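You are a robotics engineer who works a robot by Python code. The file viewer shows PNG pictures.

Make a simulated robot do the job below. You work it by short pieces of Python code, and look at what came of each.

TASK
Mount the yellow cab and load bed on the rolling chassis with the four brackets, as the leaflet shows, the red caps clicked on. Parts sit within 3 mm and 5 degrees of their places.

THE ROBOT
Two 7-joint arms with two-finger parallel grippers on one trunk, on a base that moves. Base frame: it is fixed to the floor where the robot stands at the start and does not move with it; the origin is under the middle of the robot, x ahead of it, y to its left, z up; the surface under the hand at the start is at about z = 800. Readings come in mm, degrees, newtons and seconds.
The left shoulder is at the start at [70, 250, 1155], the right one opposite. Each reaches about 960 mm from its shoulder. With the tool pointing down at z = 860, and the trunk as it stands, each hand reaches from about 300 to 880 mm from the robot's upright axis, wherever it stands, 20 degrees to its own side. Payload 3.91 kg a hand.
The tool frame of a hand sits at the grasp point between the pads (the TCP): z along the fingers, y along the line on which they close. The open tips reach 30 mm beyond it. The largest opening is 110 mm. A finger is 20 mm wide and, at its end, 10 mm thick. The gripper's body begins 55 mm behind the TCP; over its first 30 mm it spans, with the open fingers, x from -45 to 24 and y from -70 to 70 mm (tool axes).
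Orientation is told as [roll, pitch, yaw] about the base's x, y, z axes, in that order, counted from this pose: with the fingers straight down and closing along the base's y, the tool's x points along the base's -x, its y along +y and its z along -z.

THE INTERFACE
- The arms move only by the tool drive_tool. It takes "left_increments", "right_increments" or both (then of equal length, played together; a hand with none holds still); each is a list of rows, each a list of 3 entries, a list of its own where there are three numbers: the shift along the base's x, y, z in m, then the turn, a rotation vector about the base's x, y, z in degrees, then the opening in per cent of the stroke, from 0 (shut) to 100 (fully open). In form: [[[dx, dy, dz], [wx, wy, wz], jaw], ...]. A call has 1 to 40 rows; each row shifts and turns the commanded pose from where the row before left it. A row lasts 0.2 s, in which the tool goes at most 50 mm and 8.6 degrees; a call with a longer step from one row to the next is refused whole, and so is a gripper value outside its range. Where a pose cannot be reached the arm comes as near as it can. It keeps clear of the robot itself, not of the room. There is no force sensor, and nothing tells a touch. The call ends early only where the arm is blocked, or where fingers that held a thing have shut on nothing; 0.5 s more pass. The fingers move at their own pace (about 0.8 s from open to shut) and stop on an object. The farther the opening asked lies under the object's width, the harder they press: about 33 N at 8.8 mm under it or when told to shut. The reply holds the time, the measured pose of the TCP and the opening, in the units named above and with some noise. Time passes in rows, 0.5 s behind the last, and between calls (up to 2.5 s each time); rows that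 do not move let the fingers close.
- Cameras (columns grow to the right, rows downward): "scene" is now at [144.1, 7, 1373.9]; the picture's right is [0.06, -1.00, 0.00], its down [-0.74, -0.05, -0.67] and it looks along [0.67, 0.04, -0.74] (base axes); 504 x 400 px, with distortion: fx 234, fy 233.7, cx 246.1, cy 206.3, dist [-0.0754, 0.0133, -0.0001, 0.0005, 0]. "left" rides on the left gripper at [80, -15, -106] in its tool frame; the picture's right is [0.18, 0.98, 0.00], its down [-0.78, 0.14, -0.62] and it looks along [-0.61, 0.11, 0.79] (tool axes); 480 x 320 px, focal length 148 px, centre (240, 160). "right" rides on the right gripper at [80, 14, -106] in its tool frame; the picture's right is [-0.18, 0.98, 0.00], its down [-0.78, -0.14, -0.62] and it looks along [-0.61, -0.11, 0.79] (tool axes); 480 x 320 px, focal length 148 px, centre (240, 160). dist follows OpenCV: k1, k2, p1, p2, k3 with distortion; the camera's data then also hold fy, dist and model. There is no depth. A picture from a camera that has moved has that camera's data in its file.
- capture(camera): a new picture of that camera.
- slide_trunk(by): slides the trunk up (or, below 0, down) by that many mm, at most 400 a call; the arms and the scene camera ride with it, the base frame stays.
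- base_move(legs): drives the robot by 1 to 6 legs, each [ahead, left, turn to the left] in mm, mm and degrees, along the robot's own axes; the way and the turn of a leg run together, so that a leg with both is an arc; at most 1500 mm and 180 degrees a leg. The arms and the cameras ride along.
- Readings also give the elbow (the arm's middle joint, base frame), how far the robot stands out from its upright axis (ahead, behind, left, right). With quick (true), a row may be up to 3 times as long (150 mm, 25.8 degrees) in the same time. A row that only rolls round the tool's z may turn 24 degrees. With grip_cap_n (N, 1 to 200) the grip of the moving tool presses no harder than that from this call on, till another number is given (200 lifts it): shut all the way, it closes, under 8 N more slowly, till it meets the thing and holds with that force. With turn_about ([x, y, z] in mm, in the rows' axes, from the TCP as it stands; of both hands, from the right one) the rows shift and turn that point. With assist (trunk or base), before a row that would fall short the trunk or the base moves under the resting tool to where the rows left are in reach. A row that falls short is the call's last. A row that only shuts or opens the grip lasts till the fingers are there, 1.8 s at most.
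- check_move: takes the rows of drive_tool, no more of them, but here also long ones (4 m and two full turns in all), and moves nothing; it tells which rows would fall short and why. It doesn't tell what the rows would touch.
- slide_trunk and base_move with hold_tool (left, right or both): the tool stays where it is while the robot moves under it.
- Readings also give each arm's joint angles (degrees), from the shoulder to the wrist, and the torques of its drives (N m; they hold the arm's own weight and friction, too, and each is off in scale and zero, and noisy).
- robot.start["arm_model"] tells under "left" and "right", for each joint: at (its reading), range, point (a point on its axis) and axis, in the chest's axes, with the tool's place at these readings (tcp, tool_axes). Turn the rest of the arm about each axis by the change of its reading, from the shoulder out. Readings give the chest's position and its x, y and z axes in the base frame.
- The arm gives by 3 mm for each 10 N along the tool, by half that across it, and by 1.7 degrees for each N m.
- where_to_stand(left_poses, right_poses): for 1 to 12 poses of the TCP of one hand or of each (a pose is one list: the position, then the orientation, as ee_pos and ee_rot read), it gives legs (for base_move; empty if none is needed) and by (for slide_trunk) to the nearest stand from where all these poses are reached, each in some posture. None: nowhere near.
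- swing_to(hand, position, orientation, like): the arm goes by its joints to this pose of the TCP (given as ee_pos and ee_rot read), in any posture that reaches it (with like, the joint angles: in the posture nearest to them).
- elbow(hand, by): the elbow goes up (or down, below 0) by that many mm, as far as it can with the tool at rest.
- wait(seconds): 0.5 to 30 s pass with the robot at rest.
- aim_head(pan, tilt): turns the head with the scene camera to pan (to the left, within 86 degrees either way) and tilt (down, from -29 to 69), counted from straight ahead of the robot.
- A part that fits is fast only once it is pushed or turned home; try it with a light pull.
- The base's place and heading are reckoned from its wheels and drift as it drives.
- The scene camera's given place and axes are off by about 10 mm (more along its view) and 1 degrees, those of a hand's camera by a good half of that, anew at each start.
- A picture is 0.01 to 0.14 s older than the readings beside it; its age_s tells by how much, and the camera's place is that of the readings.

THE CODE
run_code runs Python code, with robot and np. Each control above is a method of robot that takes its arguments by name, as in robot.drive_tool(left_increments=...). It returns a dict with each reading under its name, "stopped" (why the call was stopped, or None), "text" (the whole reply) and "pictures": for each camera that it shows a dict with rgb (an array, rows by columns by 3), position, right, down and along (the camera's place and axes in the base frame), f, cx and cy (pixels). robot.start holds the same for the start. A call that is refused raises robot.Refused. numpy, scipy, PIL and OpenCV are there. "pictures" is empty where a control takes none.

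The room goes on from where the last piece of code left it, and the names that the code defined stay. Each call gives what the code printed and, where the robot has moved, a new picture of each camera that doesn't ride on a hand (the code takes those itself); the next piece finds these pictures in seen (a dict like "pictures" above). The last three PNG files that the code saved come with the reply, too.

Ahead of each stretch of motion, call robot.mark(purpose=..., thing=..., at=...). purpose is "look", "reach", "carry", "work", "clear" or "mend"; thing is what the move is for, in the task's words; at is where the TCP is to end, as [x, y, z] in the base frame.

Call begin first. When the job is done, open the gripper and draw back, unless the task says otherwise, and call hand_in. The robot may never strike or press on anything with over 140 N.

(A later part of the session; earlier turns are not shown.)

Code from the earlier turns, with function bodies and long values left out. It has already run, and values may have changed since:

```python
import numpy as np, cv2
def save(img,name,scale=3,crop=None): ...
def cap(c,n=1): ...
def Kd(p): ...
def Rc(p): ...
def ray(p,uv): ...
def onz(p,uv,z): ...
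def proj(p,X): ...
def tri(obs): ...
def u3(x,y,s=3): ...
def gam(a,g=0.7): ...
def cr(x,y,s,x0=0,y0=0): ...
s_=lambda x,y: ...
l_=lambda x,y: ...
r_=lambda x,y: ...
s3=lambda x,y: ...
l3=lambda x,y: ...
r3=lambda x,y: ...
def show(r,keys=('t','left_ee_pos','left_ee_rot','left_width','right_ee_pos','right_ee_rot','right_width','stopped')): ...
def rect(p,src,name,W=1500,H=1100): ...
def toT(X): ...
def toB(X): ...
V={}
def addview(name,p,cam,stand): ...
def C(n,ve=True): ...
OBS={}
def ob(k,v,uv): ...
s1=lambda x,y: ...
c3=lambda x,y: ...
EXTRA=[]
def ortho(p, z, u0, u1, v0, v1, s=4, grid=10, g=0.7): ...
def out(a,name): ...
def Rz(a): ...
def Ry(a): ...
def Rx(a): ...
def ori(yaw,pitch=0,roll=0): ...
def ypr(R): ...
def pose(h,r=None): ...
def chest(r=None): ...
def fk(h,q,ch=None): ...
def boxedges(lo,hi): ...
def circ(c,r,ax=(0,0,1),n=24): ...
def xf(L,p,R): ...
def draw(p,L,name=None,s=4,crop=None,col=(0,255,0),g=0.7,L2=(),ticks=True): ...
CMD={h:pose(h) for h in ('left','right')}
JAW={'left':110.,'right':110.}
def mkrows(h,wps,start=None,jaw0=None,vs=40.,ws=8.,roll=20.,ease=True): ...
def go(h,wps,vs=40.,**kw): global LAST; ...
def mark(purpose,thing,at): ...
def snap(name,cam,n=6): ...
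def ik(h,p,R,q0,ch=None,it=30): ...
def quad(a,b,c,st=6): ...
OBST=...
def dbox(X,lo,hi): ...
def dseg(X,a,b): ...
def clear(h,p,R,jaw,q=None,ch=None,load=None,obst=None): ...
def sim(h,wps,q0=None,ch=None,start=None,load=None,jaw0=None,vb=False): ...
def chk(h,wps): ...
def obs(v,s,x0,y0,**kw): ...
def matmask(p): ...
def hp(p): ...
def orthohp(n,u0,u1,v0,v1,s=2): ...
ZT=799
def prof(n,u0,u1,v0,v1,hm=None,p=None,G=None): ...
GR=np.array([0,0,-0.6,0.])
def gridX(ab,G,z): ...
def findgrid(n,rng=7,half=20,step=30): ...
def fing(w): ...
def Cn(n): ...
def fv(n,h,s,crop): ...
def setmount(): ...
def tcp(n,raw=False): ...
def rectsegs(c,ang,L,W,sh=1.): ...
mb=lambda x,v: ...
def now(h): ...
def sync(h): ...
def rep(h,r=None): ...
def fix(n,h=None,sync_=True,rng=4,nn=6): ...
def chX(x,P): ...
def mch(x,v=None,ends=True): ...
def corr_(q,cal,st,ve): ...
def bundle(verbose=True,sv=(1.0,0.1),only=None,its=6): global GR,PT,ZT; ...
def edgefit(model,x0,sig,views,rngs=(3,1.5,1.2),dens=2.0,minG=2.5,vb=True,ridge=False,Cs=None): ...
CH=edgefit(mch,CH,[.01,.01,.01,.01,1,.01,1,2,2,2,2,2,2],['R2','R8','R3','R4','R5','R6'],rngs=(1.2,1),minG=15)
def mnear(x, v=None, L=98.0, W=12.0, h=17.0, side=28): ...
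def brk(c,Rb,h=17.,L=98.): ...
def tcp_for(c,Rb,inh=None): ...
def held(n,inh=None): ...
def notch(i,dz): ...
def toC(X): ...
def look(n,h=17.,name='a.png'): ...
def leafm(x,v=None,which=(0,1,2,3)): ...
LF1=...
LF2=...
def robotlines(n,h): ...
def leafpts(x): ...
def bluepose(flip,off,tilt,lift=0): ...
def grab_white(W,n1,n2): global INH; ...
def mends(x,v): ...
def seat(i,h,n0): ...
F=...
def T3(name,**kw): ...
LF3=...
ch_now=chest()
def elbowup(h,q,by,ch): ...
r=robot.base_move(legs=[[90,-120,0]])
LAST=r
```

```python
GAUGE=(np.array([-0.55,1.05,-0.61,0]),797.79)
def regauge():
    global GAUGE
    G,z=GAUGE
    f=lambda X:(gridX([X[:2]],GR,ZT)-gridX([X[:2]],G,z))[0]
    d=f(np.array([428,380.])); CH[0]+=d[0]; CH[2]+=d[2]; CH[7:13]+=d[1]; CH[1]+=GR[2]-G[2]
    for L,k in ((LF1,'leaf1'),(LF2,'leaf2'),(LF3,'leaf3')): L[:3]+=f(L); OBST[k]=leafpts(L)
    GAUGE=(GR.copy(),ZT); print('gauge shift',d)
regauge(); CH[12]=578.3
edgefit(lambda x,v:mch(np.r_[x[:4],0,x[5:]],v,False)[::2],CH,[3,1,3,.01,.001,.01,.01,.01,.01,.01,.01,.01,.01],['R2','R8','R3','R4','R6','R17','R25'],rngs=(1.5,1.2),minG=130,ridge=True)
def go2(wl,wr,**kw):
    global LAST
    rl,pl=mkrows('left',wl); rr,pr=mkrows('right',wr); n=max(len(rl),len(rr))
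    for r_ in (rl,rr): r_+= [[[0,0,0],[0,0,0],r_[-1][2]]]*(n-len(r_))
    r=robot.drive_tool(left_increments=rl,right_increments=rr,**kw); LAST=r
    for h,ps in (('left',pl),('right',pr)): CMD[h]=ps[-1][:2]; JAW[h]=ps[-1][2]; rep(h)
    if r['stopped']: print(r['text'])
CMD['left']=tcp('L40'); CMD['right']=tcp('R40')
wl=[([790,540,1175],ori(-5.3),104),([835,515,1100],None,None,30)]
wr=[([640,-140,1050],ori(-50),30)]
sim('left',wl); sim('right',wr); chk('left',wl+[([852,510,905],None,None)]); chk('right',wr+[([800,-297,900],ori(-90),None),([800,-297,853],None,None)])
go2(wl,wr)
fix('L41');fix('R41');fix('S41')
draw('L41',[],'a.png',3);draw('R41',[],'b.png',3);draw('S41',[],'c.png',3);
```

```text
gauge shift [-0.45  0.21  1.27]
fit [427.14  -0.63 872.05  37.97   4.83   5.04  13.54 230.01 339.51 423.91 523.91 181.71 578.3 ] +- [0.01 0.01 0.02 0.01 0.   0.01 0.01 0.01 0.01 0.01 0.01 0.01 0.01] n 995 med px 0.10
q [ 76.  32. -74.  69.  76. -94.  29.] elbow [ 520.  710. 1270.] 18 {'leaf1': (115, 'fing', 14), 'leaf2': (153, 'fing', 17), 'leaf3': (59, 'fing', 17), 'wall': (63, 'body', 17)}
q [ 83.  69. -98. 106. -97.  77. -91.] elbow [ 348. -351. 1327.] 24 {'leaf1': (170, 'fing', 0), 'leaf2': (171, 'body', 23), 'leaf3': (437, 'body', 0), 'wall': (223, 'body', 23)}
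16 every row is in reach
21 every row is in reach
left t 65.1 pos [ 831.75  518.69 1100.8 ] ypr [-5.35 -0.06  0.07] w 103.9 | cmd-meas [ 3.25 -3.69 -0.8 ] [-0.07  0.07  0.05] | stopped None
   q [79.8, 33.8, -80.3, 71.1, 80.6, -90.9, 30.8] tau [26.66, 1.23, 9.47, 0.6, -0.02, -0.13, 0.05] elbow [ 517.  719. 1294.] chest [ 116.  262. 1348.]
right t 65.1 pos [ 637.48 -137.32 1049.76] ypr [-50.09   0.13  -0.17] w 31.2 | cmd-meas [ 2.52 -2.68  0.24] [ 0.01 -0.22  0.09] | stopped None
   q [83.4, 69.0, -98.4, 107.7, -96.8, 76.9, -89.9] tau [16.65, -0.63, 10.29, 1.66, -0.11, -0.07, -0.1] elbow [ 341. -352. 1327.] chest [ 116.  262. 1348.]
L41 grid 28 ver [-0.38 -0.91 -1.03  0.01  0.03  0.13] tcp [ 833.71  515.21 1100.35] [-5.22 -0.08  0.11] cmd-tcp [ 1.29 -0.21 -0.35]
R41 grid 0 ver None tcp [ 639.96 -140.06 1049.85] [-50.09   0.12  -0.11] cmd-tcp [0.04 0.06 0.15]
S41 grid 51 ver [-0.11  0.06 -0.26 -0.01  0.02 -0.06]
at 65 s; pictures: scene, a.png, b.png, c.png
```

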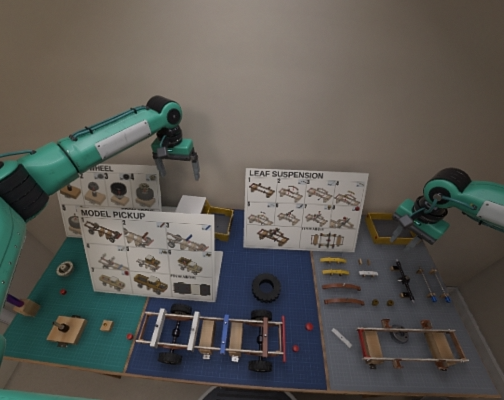

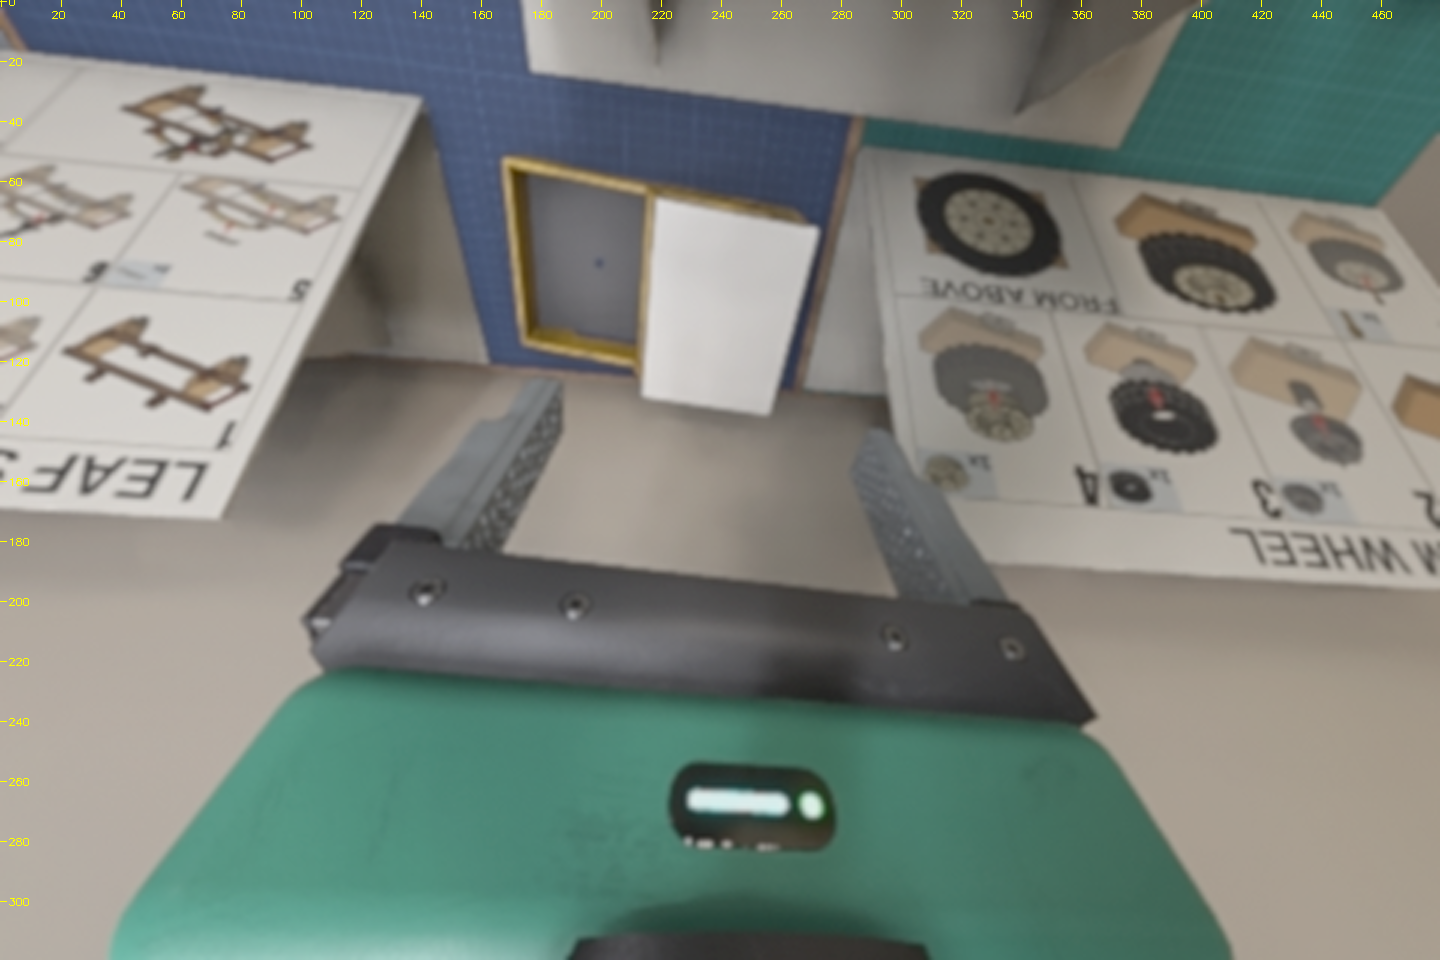

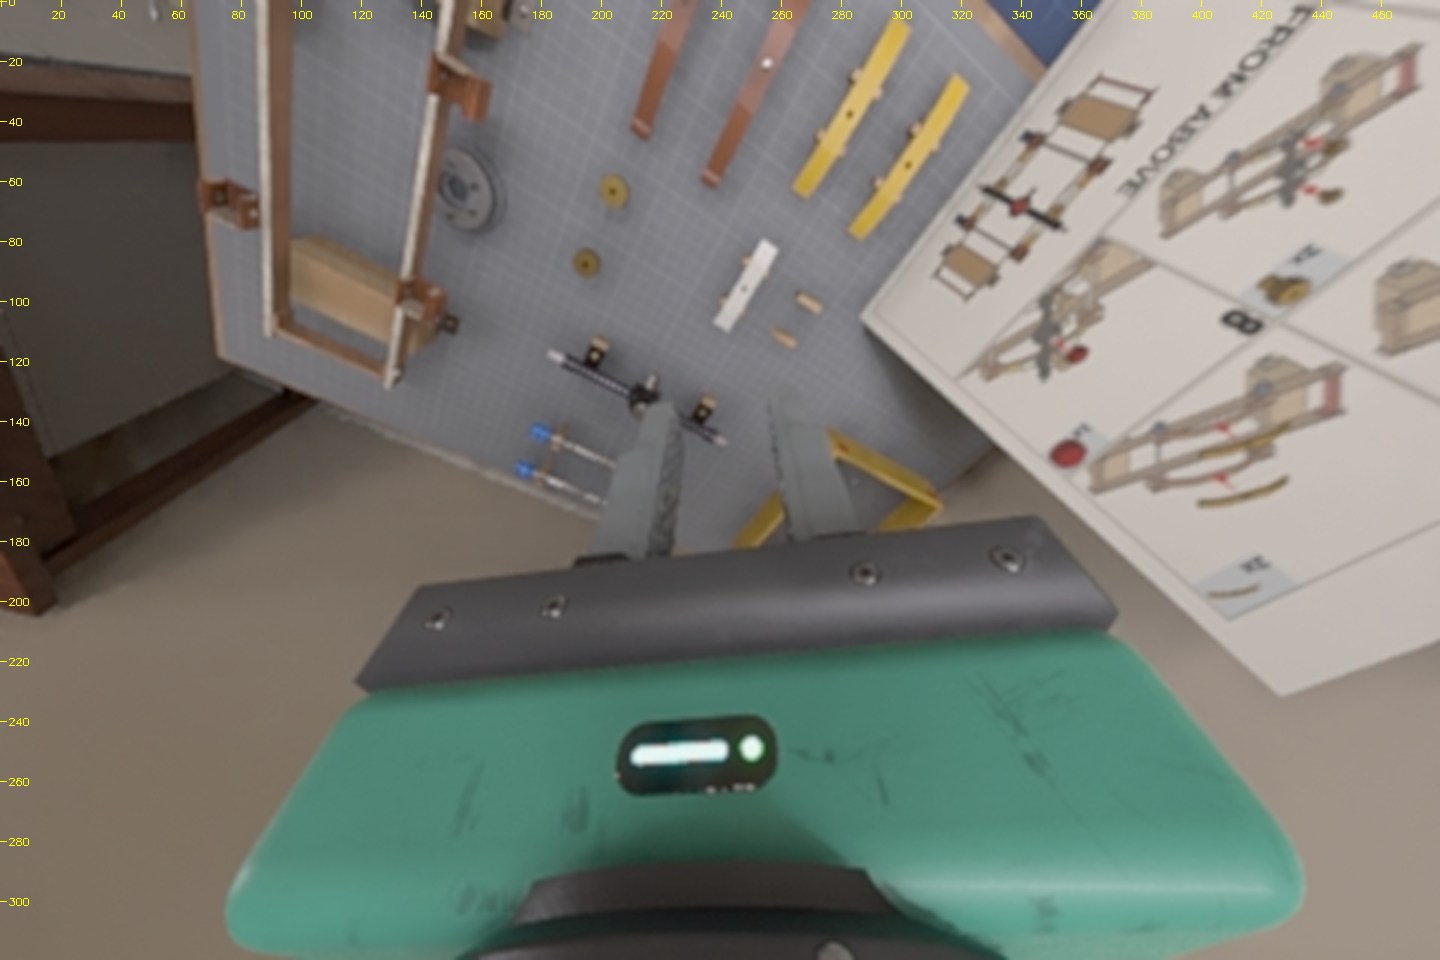

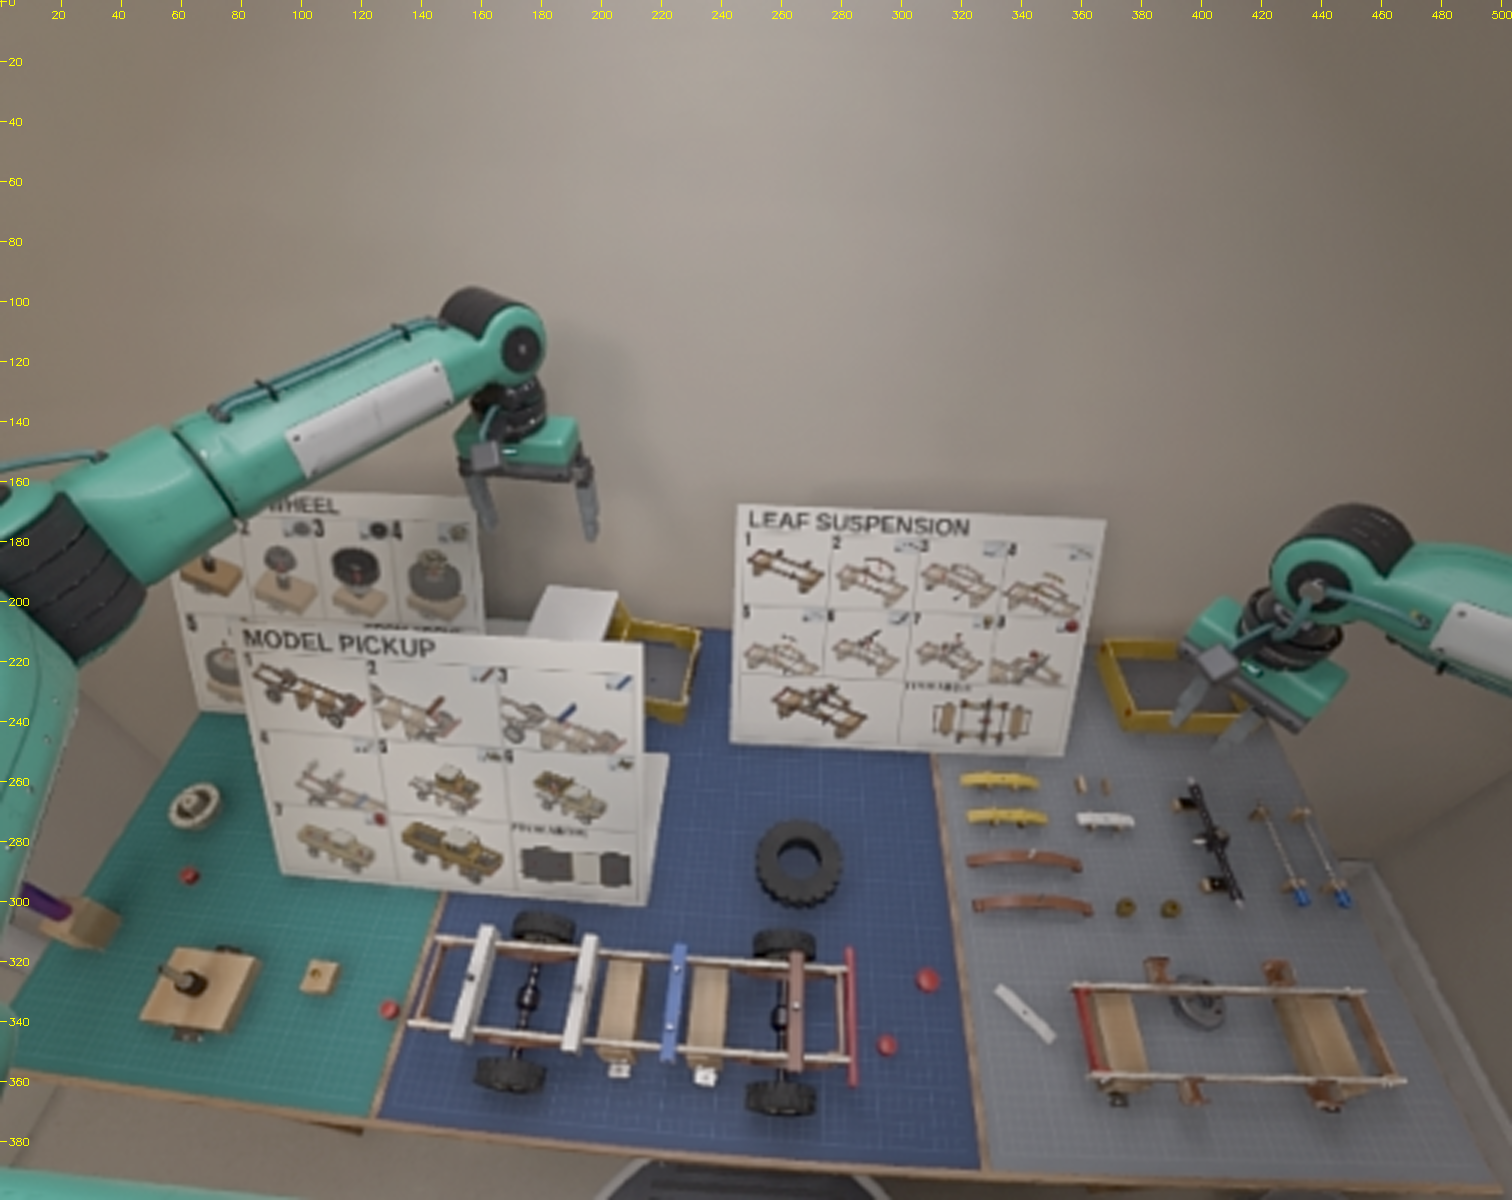

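```python
def blob(n,uv,r=4,fn=None):
    a=V[n]['rgb'].astype(float); g=fn(a) if fn else a[...,2]-a[...,0]
    uv=np.array(uv,float)
    for _ in range(4):
        yy,xx=np.mgrid[:a.shape[0],:a.shape[1]]; d=np.hypot(xx-uv[0],yy-uv[1])
        bg=np.median(g[(d>r)&(d<r+2)]); w=np.clip(g-bg,0,None)*(d<=r); w=np.clip(w-.25*w.max(),0,None)
        uv=np.array([(w*xx).sum(),(w*yy).sum()])/w.sum()
    return uv
print(tri([(C('L41'),c3(642,397)),(C('S41'),c3(618,591)),(C('S0'),F['S0'](372,824))]),tri([(C('L41'),c3(770,415)),(C('S41'),c3(548,585)),(C('R22'),F['R22'](575,597))]))
HO=[(C('L41'),blob('L41',c3(599,263))),(C('R2'),blob('R2',F['R2'](312,438))),(C('R1'),F['R1'](1064,1000)),(C('S0'),F['S0'](422,1262))]
print('hole',tri(HO),tri(HO[:2]))
zr=892
cs=np.array([onz(C('L41'),c3(*uv),zr) for uv in [(656,197),(820,228),(770,415),(642,397)]]); print(cs)
def mroof(x,v):
    S=rectsegs(x[:3],x[3],x[4],x[5],2)   # 0 rear,1 front,2 far,3 near
    if v=='S41': return np.array([S[2],[S[0,1],S[0].mean(0)],[S[1,1],S[1].mean(0)]])
    if v=='R22': return np.array([[S[0,1],S[0].mean(0)],[S[1,0],S[1].mean(0)],[S[3,0],S[3].mean(0)]])[[0]]
    if v in('R1',): return S[[1]]
    return S
RF=edgefit(mroof,np.r_[cs.mean(0),-5.3,130,78],[3,3,5,2,4,4],['L41','S41','R22'],rngs=(2.5,1.5,1),minG=8)
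draw('L41',mroof(RF,0),'a.png',10,(155,40,285,150));
sim('left',[([RF[0],RF[1],RF[2]+12],ori(RF[3]),None)])
```

```text
(array([914.42, 466.93, 899.14]), [array([ 0.2, -0. ]), array([0. , 0.2]), array([ 0.2, -0.2])]) (array([920.35, 564.87, 901.99]), [array([-0.6, -0.2]), array([-0.4, -0.2]), array([-0.3, -0.2])])
hole (array([842.97, 420.23, 803.08]), [array([-0.2, -0. ]), array([ 0.5, -0. ]), array([ 0.2, -0. ]), array([0.1, 0.2])]) (array([843.45, 420.33, 801.51]), [array([-0.,  0.]), array([ 0. , -0.1])])
[[784.17 476.67 892.  ]
 [792.01 578.85 892.  ]
 [926.16 568.14 892.  ]
 [918.22 465.44 892.  ]]
fit [852.57 514.2  899.11  -5.   130.97  85.35] +- [0.35 1.66 0.9  0.15 0.48 3.33] n 86 med px 0.09
q [ 67.  24. -84.  50.  76. -74.  22.] elbow [ 526.  655. 1206.] 10 {'leaf1': (33, 'fore', 9), 'leaf2': (135, 'body', 5), 'leaf3': (32, 'body', 9), 'wall': (46, 'body', 9)}
at 65 s; pictures: a.png
```

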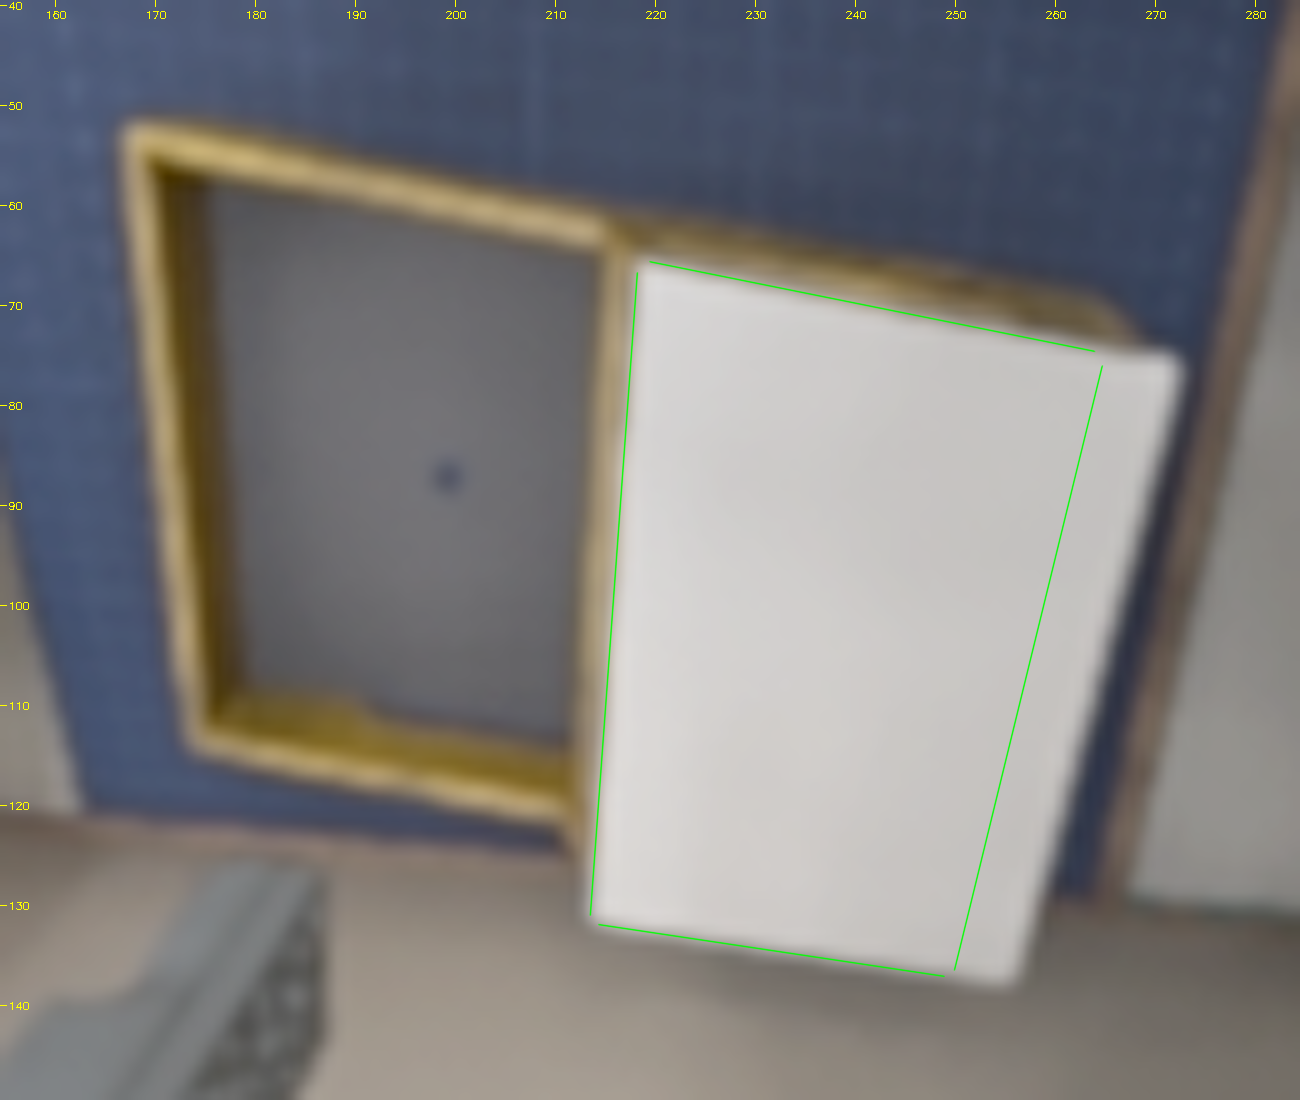

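```python
zr=899.5
cs=np.array([onz(C('L41'),c3(*uv),zr) for uv in [(656,197),(820,228),(770,415),(642,397)]]); print(cs)
RF=edgefit(mroof,np.r_[cs.mean(0),-4.8,131,100],[3,3,5,2,4,4],['L41','S41','R22'],rngs=(2.5,1.5,1),minG=8)
print('hole in roof frame',(tri(HO)[0]-RF[:3])@Rz(RF[3]))
go('left',[([RF[0],RF[1],1010],ori(RF[3]),110),([RF[0],RF[1],958],None,110,26)])
fix('L42'); fix('S42')
RF=edgefit(mroof,RF,[3,3,5,2,4,4],['L41','L42','S41','R22'],rngs=(2.5,1.5,1),minG=8)
print(clear('left',*CMD['left'],110,LAST['left_joint angles']))
sim('left',[([RF[0],RF[1],RF[2]+12],ori(RF[3]),None)])
draw('L42',mroof(RF,0),'a.png',3);draw('S42',mroof(RF,0),'b.png',6,(60,100,300,280));
```

```text
[[783.42 477.44 899.5 ]
 [791.07 577.19 899.5 ]
 [922.04 566.74 899.5 ]
 [914.29 466.47 899.5 ]]
fit [852.41 521.52 901.35  -4.92 130.02  99.68] +- [0.12 0.09 0.14 0.11 0.22 0.18] n 142 med px 0.10
hole in roof frame [  -0.72 -101.73  -98.27]
left t 66.6 pos [852.15 522.55 959.33] ypr [-5.4   0.13  0.02] w 109.8 | cmd-meas [ 0.26 -1.02 -1.33] [-0.04 -0.12  0.49] | stopped None
   q [70.3, 27.6, -82.9, 56.7, 76.4, -78.7, 23.7] tau [27.05, 2.59, 8.08, 1.26, -0.09, -0.01, 0.05] elbow [ 522.  683. 1228.] chest [ 117.  261. 1348.]
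L42 grid 16 ver [-0.86  1.05 -3.76  0.04  0.02  0.18] tcp [853.78 521.24 956.19] [-5.22  0.1   0.1 ] cmd-tcp [-1.37  0.28  1.81]
S42 grid 50 ver [-0.11  0.   -0.28 -0.01  0.02 -0.05]
fit [852.19 521.17 901.35  -4.72 129.55  98.93] +- [0.09 0.04 0.15 0.05 0.15 0.12] n 324 med px 0.10
{'leaf1': (50, 'cam'), 'leaf2': (142, 'body'), 'leaf3': (23, 'fing'), 'wall': (45, 'body')}
q [ 67.  25. -83.  50.  76. -74.  21.] elbow [ 525.  660. 1207.] 3 {'leaf1': (34, 'fore', 2), 'leaf2': (142, 'body', 0), 'leaf3': (23, 'fing', 0), 'wall': (46, 'body', 0)}
at 67 s; pictures: scene, a.png, b.png
```

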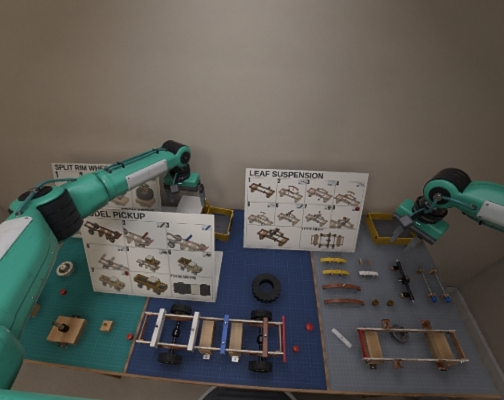

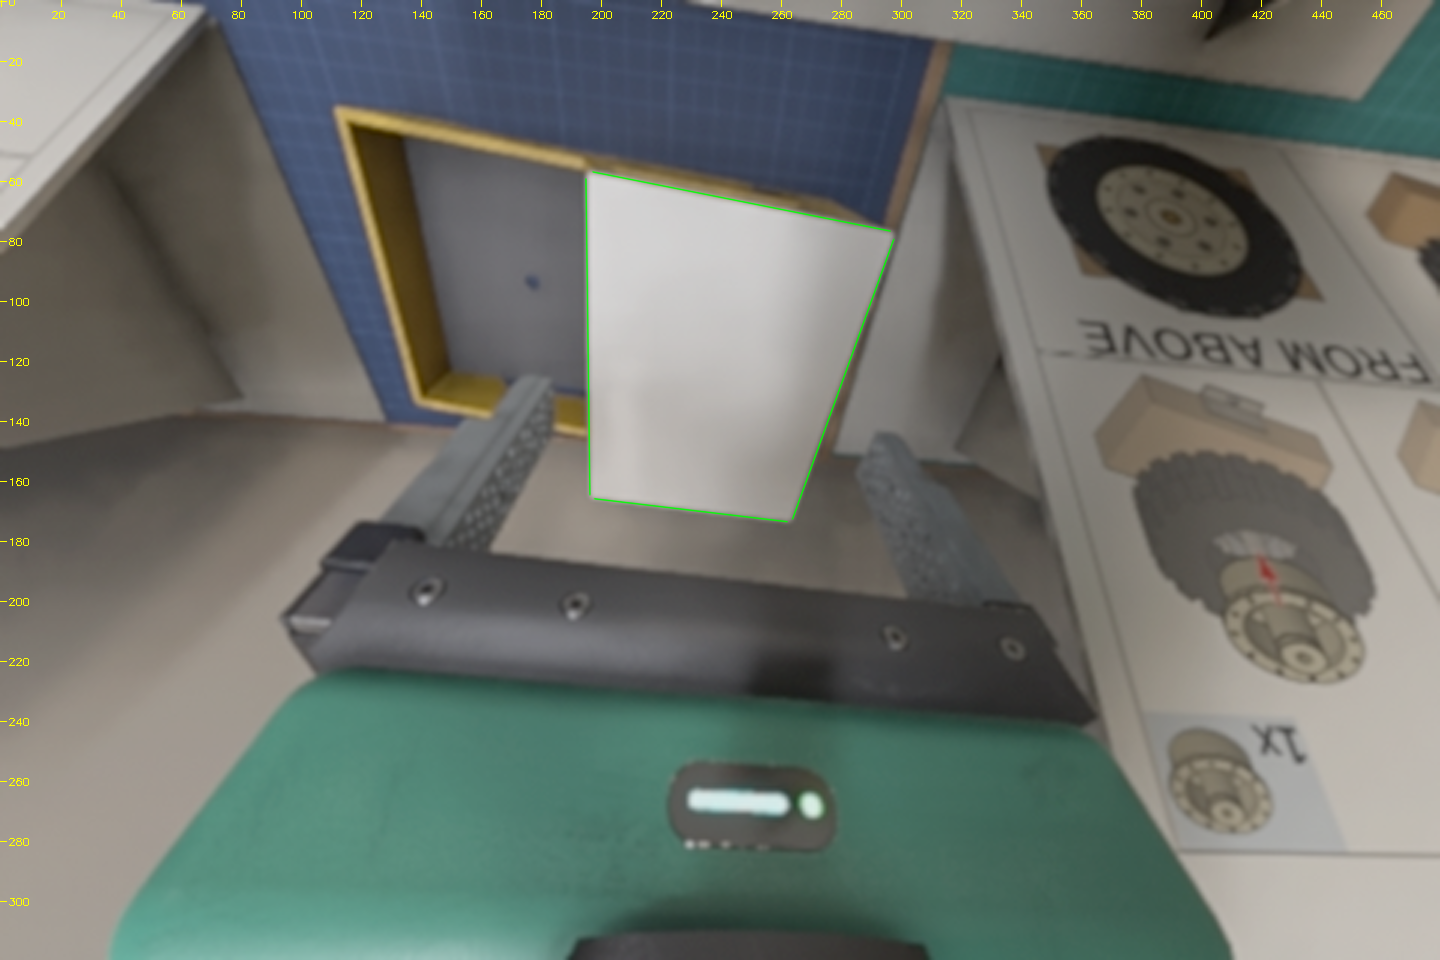

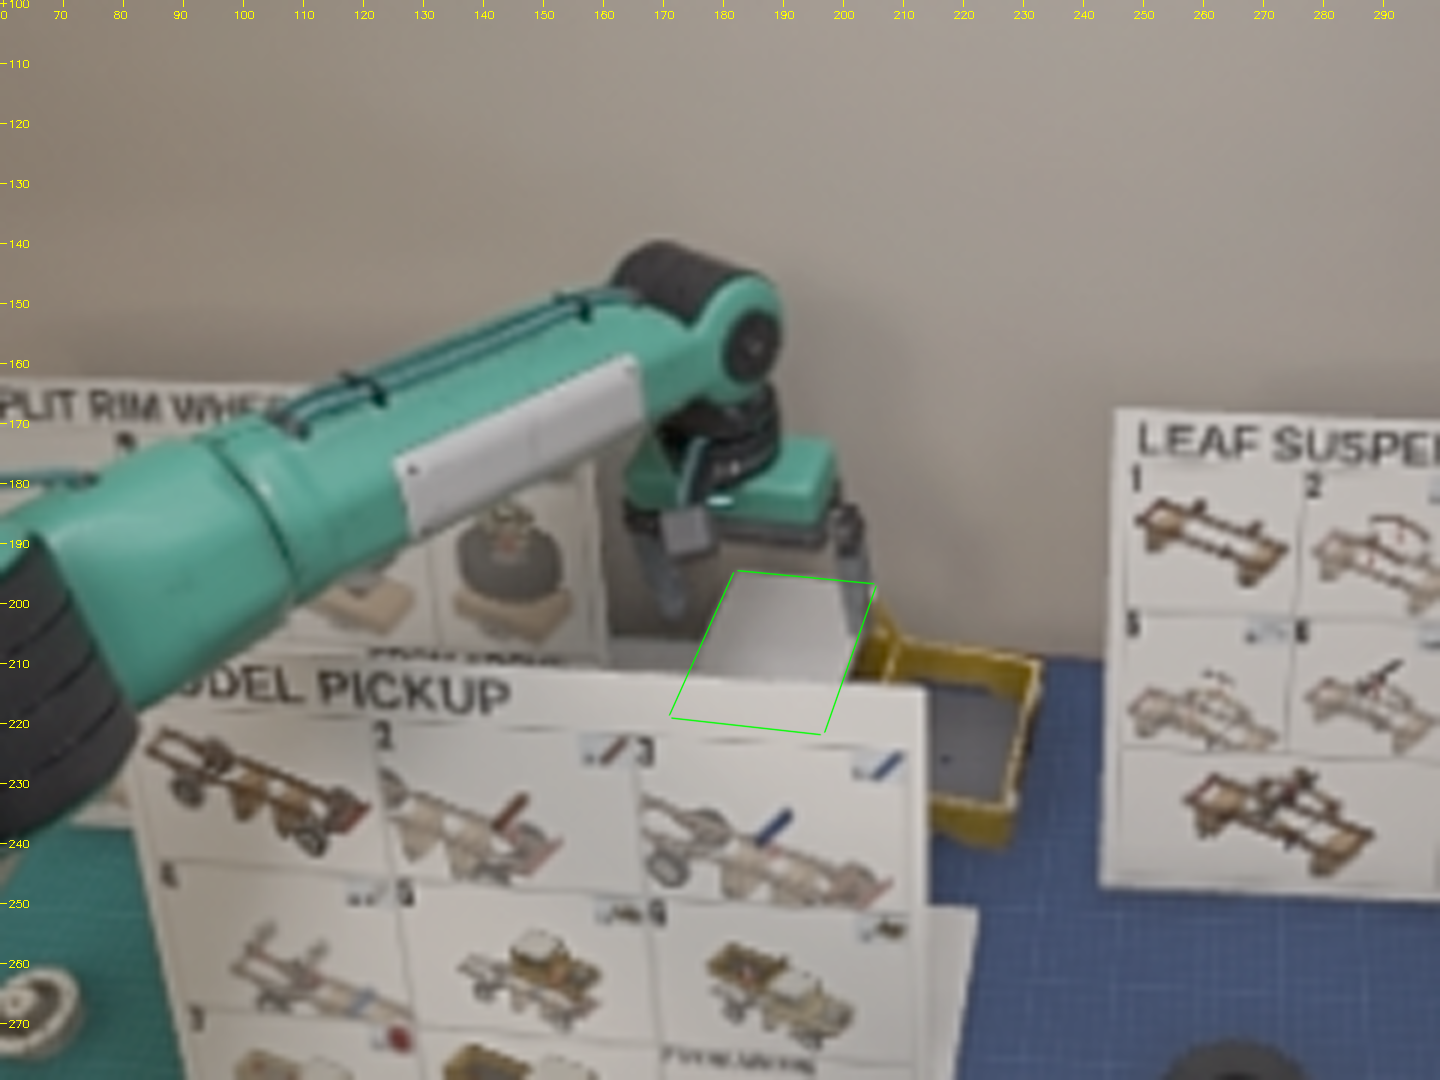

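```python
EXTRA[:]=[lambda c:np.concatenate([[(c[h][7]+.5)/.03,(c[h][8]+.5)/.03,c[h][6]/.05,c[h][9]/.01] for h in('left','right')])]
OBS['cabhole']={'L41':HO[0][1],'R2':HO[1][1],'L42':blob('L42',c3(532,283)),'S0':HO[3][1],'S42':cr(946,760,6,60,100)}
obs('L42',3,0,0,rf1=(586,170),rf2=(895,231),rf3=(791,521),rf4=(590,497))
obs('L41',10,155,40,rf1=(639,259),rf2=(1186,355),rf3=(1019,988),rf4=(588,923))
obs('S41',3,0,0,rf3=(548,585),rf4=(618,591)); ob('rf4','S0',F['S0'](372,824))
obs('L41',3,0,0,l2BL=(423,96),l2TL=(221,519),l3TR=(945,556)); del OBS['l3TR']
bundle(only=['L0','L1','L37','L40','L41','L42']); regauge()
RF=edgefit(mroof,RF,[3,3,5,2,4,4],['L41','L42','S41','R22'],rngs=(1.5,1),minG=8)
RFl=edgefit(mroof,RF,[3,3,.01,2,.01,.01],['L42'],rngs=(1.5,1),minG=8)
print('hole',PT['cabhole'],(PT['cabhole']-RF[:3])@Rz(RF[3]))
draw('L42',xf(fing(109.9),*tcp('L42')),'a.png',9,(150,110,320,200));
```

```text
scene [-7.26 -2.88  7.37  0.3   0.66  0.63  0.06 -0.56 -0.87  0.12] +- [0.74 0.9  2.01 0.13 0.06 0.05 0.25 0.19 0.54 0.08]
left [ 1.13 -0.78 -0.31  0.16  0.24  0.35 -0.01 -0.5  -0.5   0.  ] +- [0.77 1.05 1.07 0.1  0.07 0.07 0.05 0.03 0.03 0.01]
right [-2.16  2.98 -2.22  0.3   0.41 -0.74  0.01 -0.49 -0.51  0.01] +- [0.34 0.57 0.79 0.02 0.03 0.05 0.04 0.03 0.03 0.01]
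stands {0: array([ 1.39, -3.93, -0.13,  0.06, -0.04, -0.07]), 2: array([ 2.26, -2.49, -0.01,  0.04, -0.02,  0.03])} ZT 799.31 0.9 grid [-1.    1.2  -0.64 -0.02]
L0 16 23 med 0.54 grid 0.12 [-0.39  0.98 -0.42 -0.01 -0.03  0.01] [('l2BL', 1.4), ('gb', 1.1)]
L1 9 17 med 0.27 grid 0.17 [-0.35  0.17  0.85 -0.07 -0.02 -0.03] []
L37 0 19 med 0.00 grid 0.19 [ 0.4  -1.07  0.3   0.05  0.07 -0.12] []
L40 0 26 med 0.00 grid 0.16 [ 0.13 -0.    0.5  -0.01 -0.02 -0.04] []
L41 7 28 med 0.20 grid 0.14 [ 0.09 -0.91  0.33 -0.    0.02  0.07] []
L42 5 16 med 0.05 grid 0.13 [-0.31  0.85 -1.59  0.05 -0.03  0.12] []
gauge shift [ 0.06 -0.03  0.25]
fit [851.96 521.18 901.74  -4.7  129.56  98.68] +- [0.09 0.04 0.15 0.05 0.15 0.12] n 324 med px 0.10
fit [851.96 521.12 901.74  -4.7  129.55  98.68] +- [0.04 0.04 0.01 0.05 0.01 0.01] n 183 med px 0.10
hole [843.59 420.28 801.89] [  -0.07 -101.24  -99.85]
at 67 s; pictures: a.png
```

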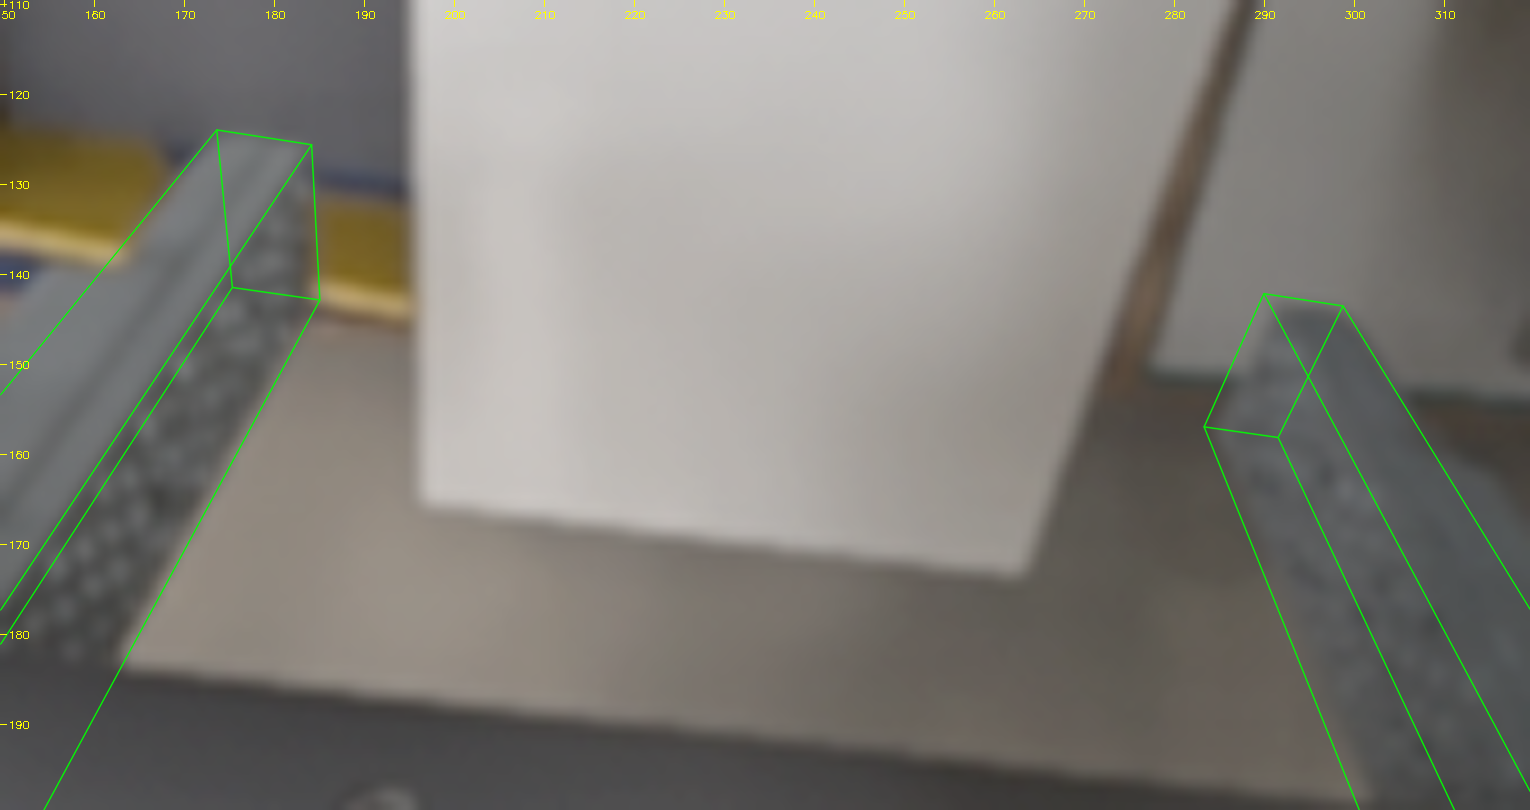

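```python
CMD['left']=tcp('L42')
pg=RF[:3]+[0,-.4,10]; Rg=ori(RF[3])
mark('reach','yellow cab',pg)
go('left',[(pg+[0,0,28],Rg,None,20),(pg,None,None,10)]); fix('L43')
b=edgefit(lambda x,v:mroof(x,v)[[3,0,1]],RF,[3,3,.01,2,.01,.01],['L43'],rngs=(2,1),minG=8)
draw('L43',mroof(RF,0),'a.png',3)
px=np.round(proj(C('L43'),RF[:3]+np.array([[-55,42,0],[-55,-42,0],[30,40,0],[30,-40,0]])@Rz(RF[3]).T)).astype(int); col=V['L43']['rgb'][px[:,1],px[:,0]]; print(col)
if np.linalg.norm(b[:2]-RF[:2])<2 and col.min()>60:
    go('left',[(None,None,0)]); fix('L44'); draw('L44',mroof(RF,0),'b.png',3)
```

```text
left t 67.7 pos [849.35 523.45 912.08] ypr [-4.54  0.06 -0.14] w 109.8 | cmd-meas [ 2.61 -2.68 -0.34] [ 0.13 -0.07 -0.16] | stopped None
   q [66.8, 25.8, -82.6, 52.8, 75.0, -75.0, 22.8] tau [27.08, 2.43, 7.64, 2.07, -0.12, -0.02, 0.08] elbow [ 519.  674. 1206.] chest [ 117.  261. 1348.]
L43 grid 14 ver [-2.13 -0.38 -0.25 -0.01  0.04  0.11] tcp [849.25 520.81 912.05] [-4.4   0.07 -0.12] cmd-tcp [ 2.71 -0.03 -0.31]
fit [851.5  521.31 901.74  -4.91 129.56  98.68] +- [0.03 0.04 0.01 0.05 0.01 0.01] n 166 med px 0.20
[[144 143 142]
 [183 181 182]
 [ 89  84  76]
 [156 151 148]]
left t 68.7 pos [849.11 523.69 912.47] ypr [-4.65  0.07 -0.12] w 98.8 | cmd-meas [ 0.14 -2.88 -0.42] [0.   0.   0.24] | stopped None
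   q [66.8, 25.8, -82.6, 52.9, 75.0, -75.1, 22.7] tau [26.75, 2.05, 7.23, 1.59, -0.15, -0.12, 0.2] elbow [ 519.  674. 1206.] chest [ 117.  261. 1348.]
L44 grid 14 ver [-2.15 -0.46 -0.22 -0.01  0.04  0.12] tcp [848.99 520.98 912.47] [-4.49  0.09 -0.09] cmd-tcp [ 0.26 -0.17 -0.42]
at 69 s; pictures: scene, a.png, b.png
```

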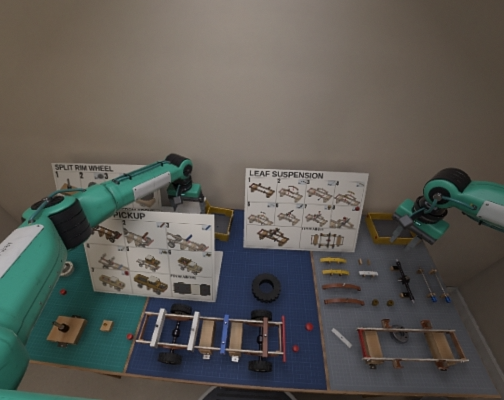

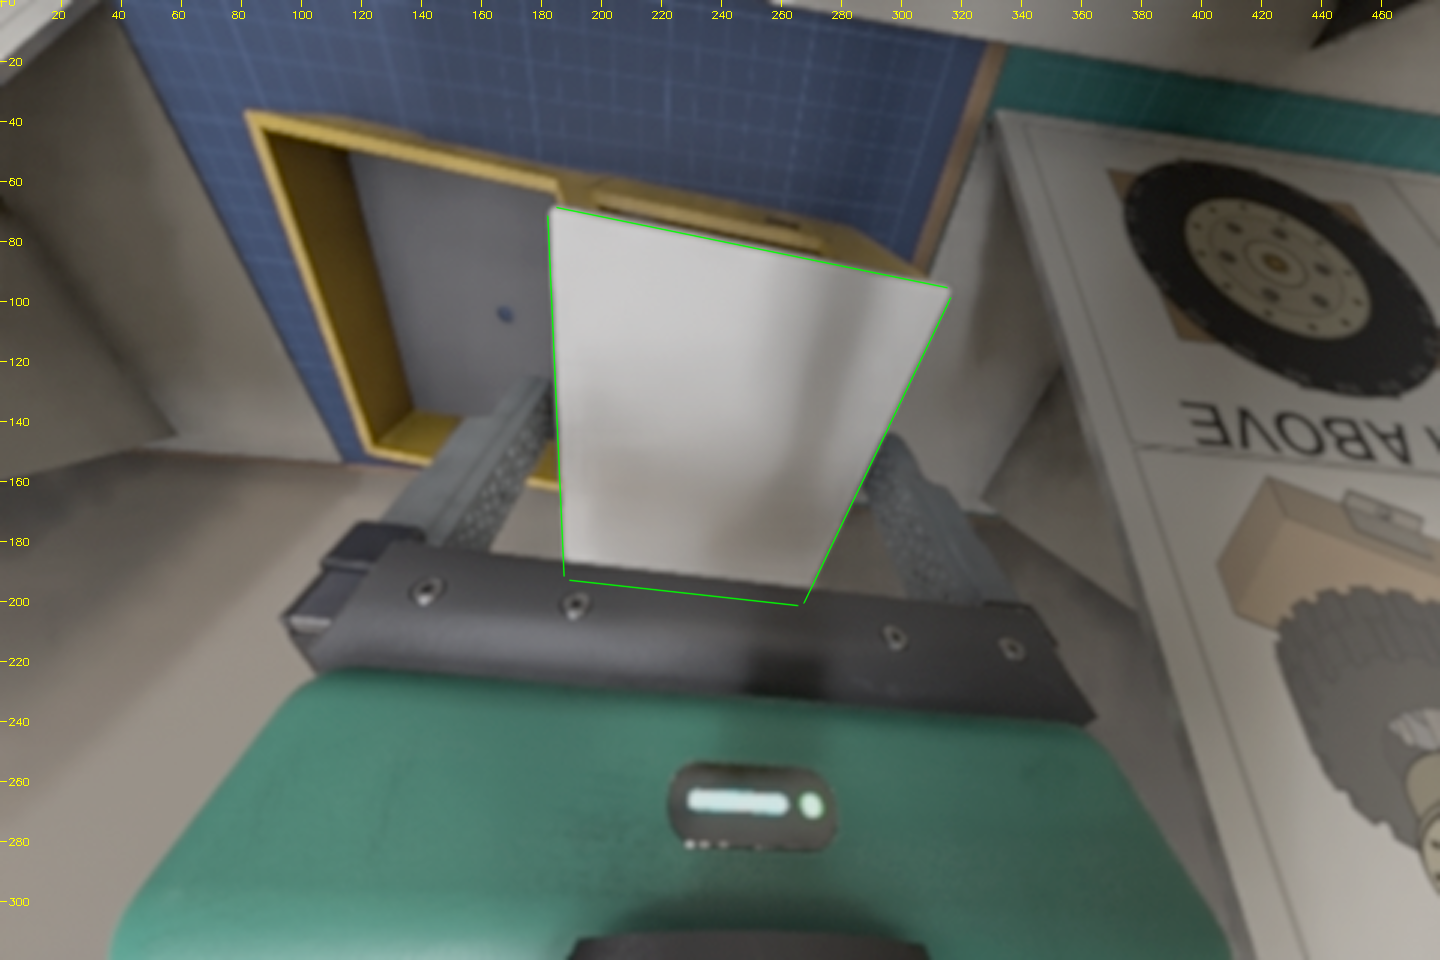

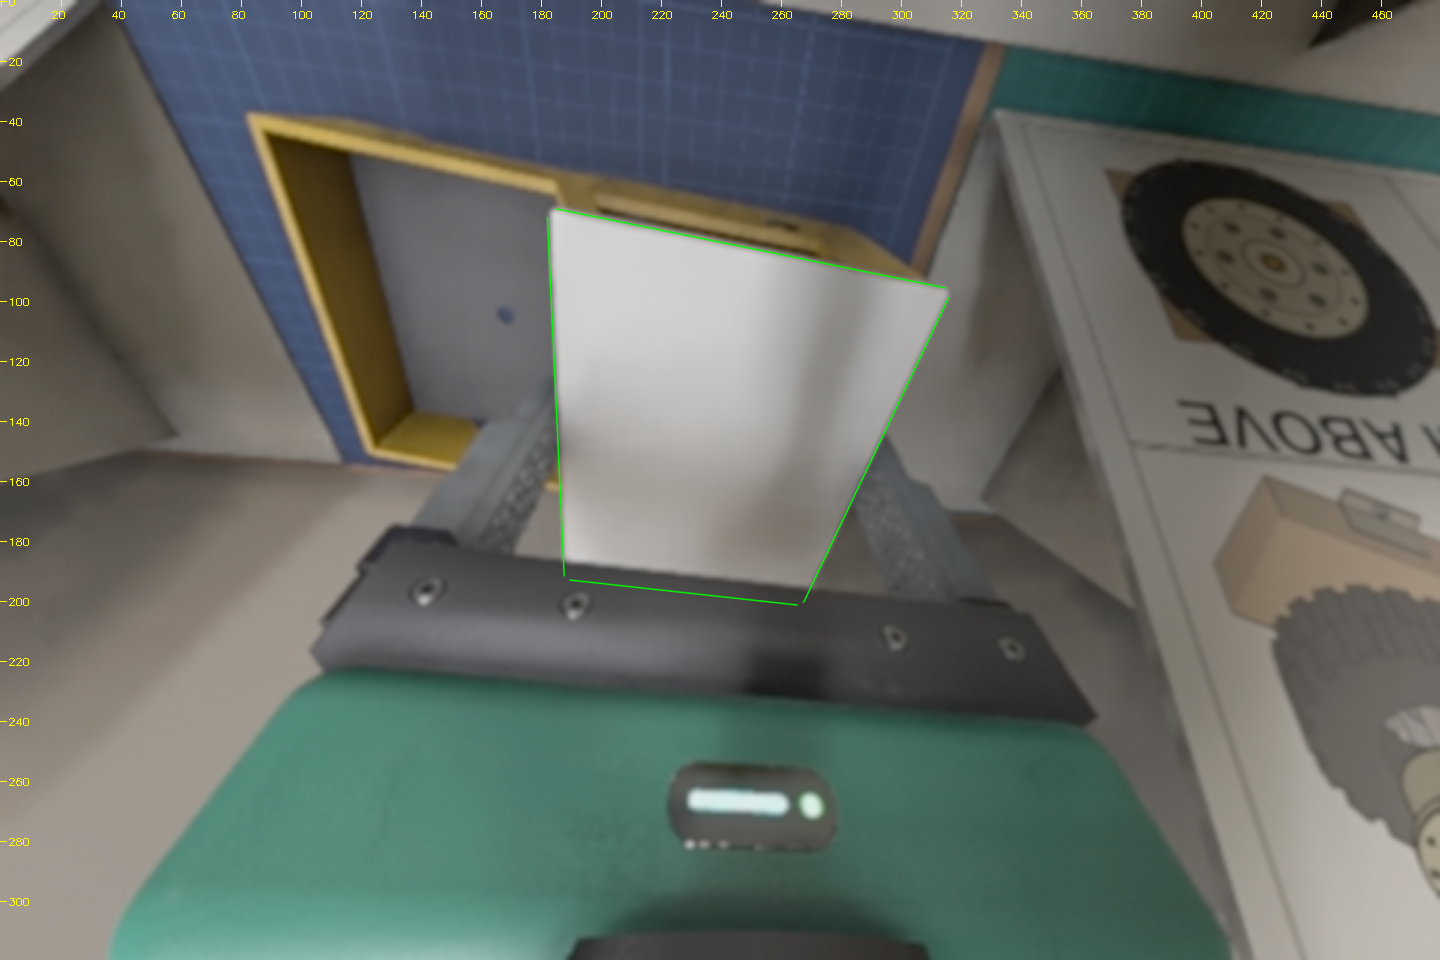

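```python
b=edgefit(lambda x,v:mroof(x,v)[[3,0,1]],RF,[3,3,.01,2,.01,.5],['L44'],rngs=(2,1),minG=8)
h44=blob('L44',c3(505,315),4.5); Hc=onz(C('L44'),h44,801.9); print(h44,Hc,(Hc-b[:3])@Rz(b[3]))
p,R=tcp('L44'); yawc=-4.75; INH=((Hc-p)@R,R.T@Rz(yawc)); print(INH[0])
ZH=5.4+(801.9-ZT)
pt,Rt=tcp_for(notch(0,ZH+38),Rz(CH[1])); print(pt)
LOAD=([-68,-157,8],[63,50,114])
wp=[(p+[0,0,12],None,None,6),(p+[-2,0,45],None,None,17)]
wp2=[(p+[-15,-5,265],None,None),(p+[-60,-25,295],None,None),([590,400,1205],ori(-2.5),None),([480,350,1140],Rt,None),(pt+[3,2,25],None,None),(pt,None,None,13)]
sim('left',wp+wp2,load=LOAD,jaw0=99); chk('left',wp+wp2+[(pt-[0,0,40],None,None)])
mark('carry','yellow cab',pt-[0,0,38])
go('left',wp); fix('L45'); h45=blob('L45',h44,4.5); print(h45-h44)
draw('L45',[],'a.png',3)
if np.linalg.norm(h45-h44)<2:
    go('left',wp2); fix('L46'); fix('S46'); print(toC(held('L46')[0])); draw('L46',mch(CH),'b.png',3); draw('S46',[],'c.png',3)
```

```text
fit [851.65 521.32 901.74  -4.73 129.56  97.84] +- [0.04 0.04 0.01 0.05 0.01 0.07] n 175 med px 0.18
[168.26 104.22] [843.48 420.68 801.9 ] [   0.17 -100.97  -99.84]
[  -2.54 -100.24  110.73]
[ 423.79  330.43 1028.97]
q [ 65.  29. -93. 136.  64. -94. 105.] elbow [ 505.  692. 1200.] 46 {'leaf1': (26, 'load', 26), 'leaf2': (46, 'load', 16), 'leaf3': (25, 'body', 0), 'wall': (29, 'load', 0)}
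28 every row is in reach
left t 69.9 pos [846.44 523.65 958.39] ypr [-4.57  0.16  0.03] w 98.8 | cmd-meas [ 0.54 -2.67 -0.92] [-0.13 -0.06  0.08] | stopped None
   q [70.2, 28.5, -82.9, 58.7, 76.4, -78.9, 25.5] tau [27.89, 1.58, 8.89, 0.83, 0.0, -0.14, 0.0] elbow [ 523.  688. 1229.] chest [ 118.  262. 1347.]
L45 grid 17 ver [-0.55 -1.28  0.38 -0.03  0.03  0.09] tcp [847.92 520.02 959.  ] [-4.45  0.16  0.04] cmd-tcp [-0.94  0.96 -1.53]
[-0.35 -0.05]
left t 75.0 pos [ 420.69  334.53 1027.16] ypr [-0.62  0.25 -0.36] w 98.8 | cmd-meas [ 3.1  -4.11  1.81] [ 0.27 -0.17  0.25] | stopped None
   q [65.8, 29.8, -94.3, 136.4, 63.7, -93.8, 105.6] tau [17.25, -0.11, 8.1, 3.55, 0.01, -0.04, 0.06] elbow [ 504.  701. 1204.] chest [ 116.  262. 1349.]
L46 grid 15 ver [-0.17 -0.06 -0.56  0.02  0.01  0.03] tcp [ 422.65  331.86 1026.57] [-0.56  0.24 -0.31] cmd-tcp [ 1.14 -1.43  2.4 ]
S46 grid 34 ver [-0.21  0.1   0.13 -0.01 -0.   -0.06]
[ -1.8  230.98  43.96]
at 75 s; pictures: scene, a.png, b.png, c.png
```

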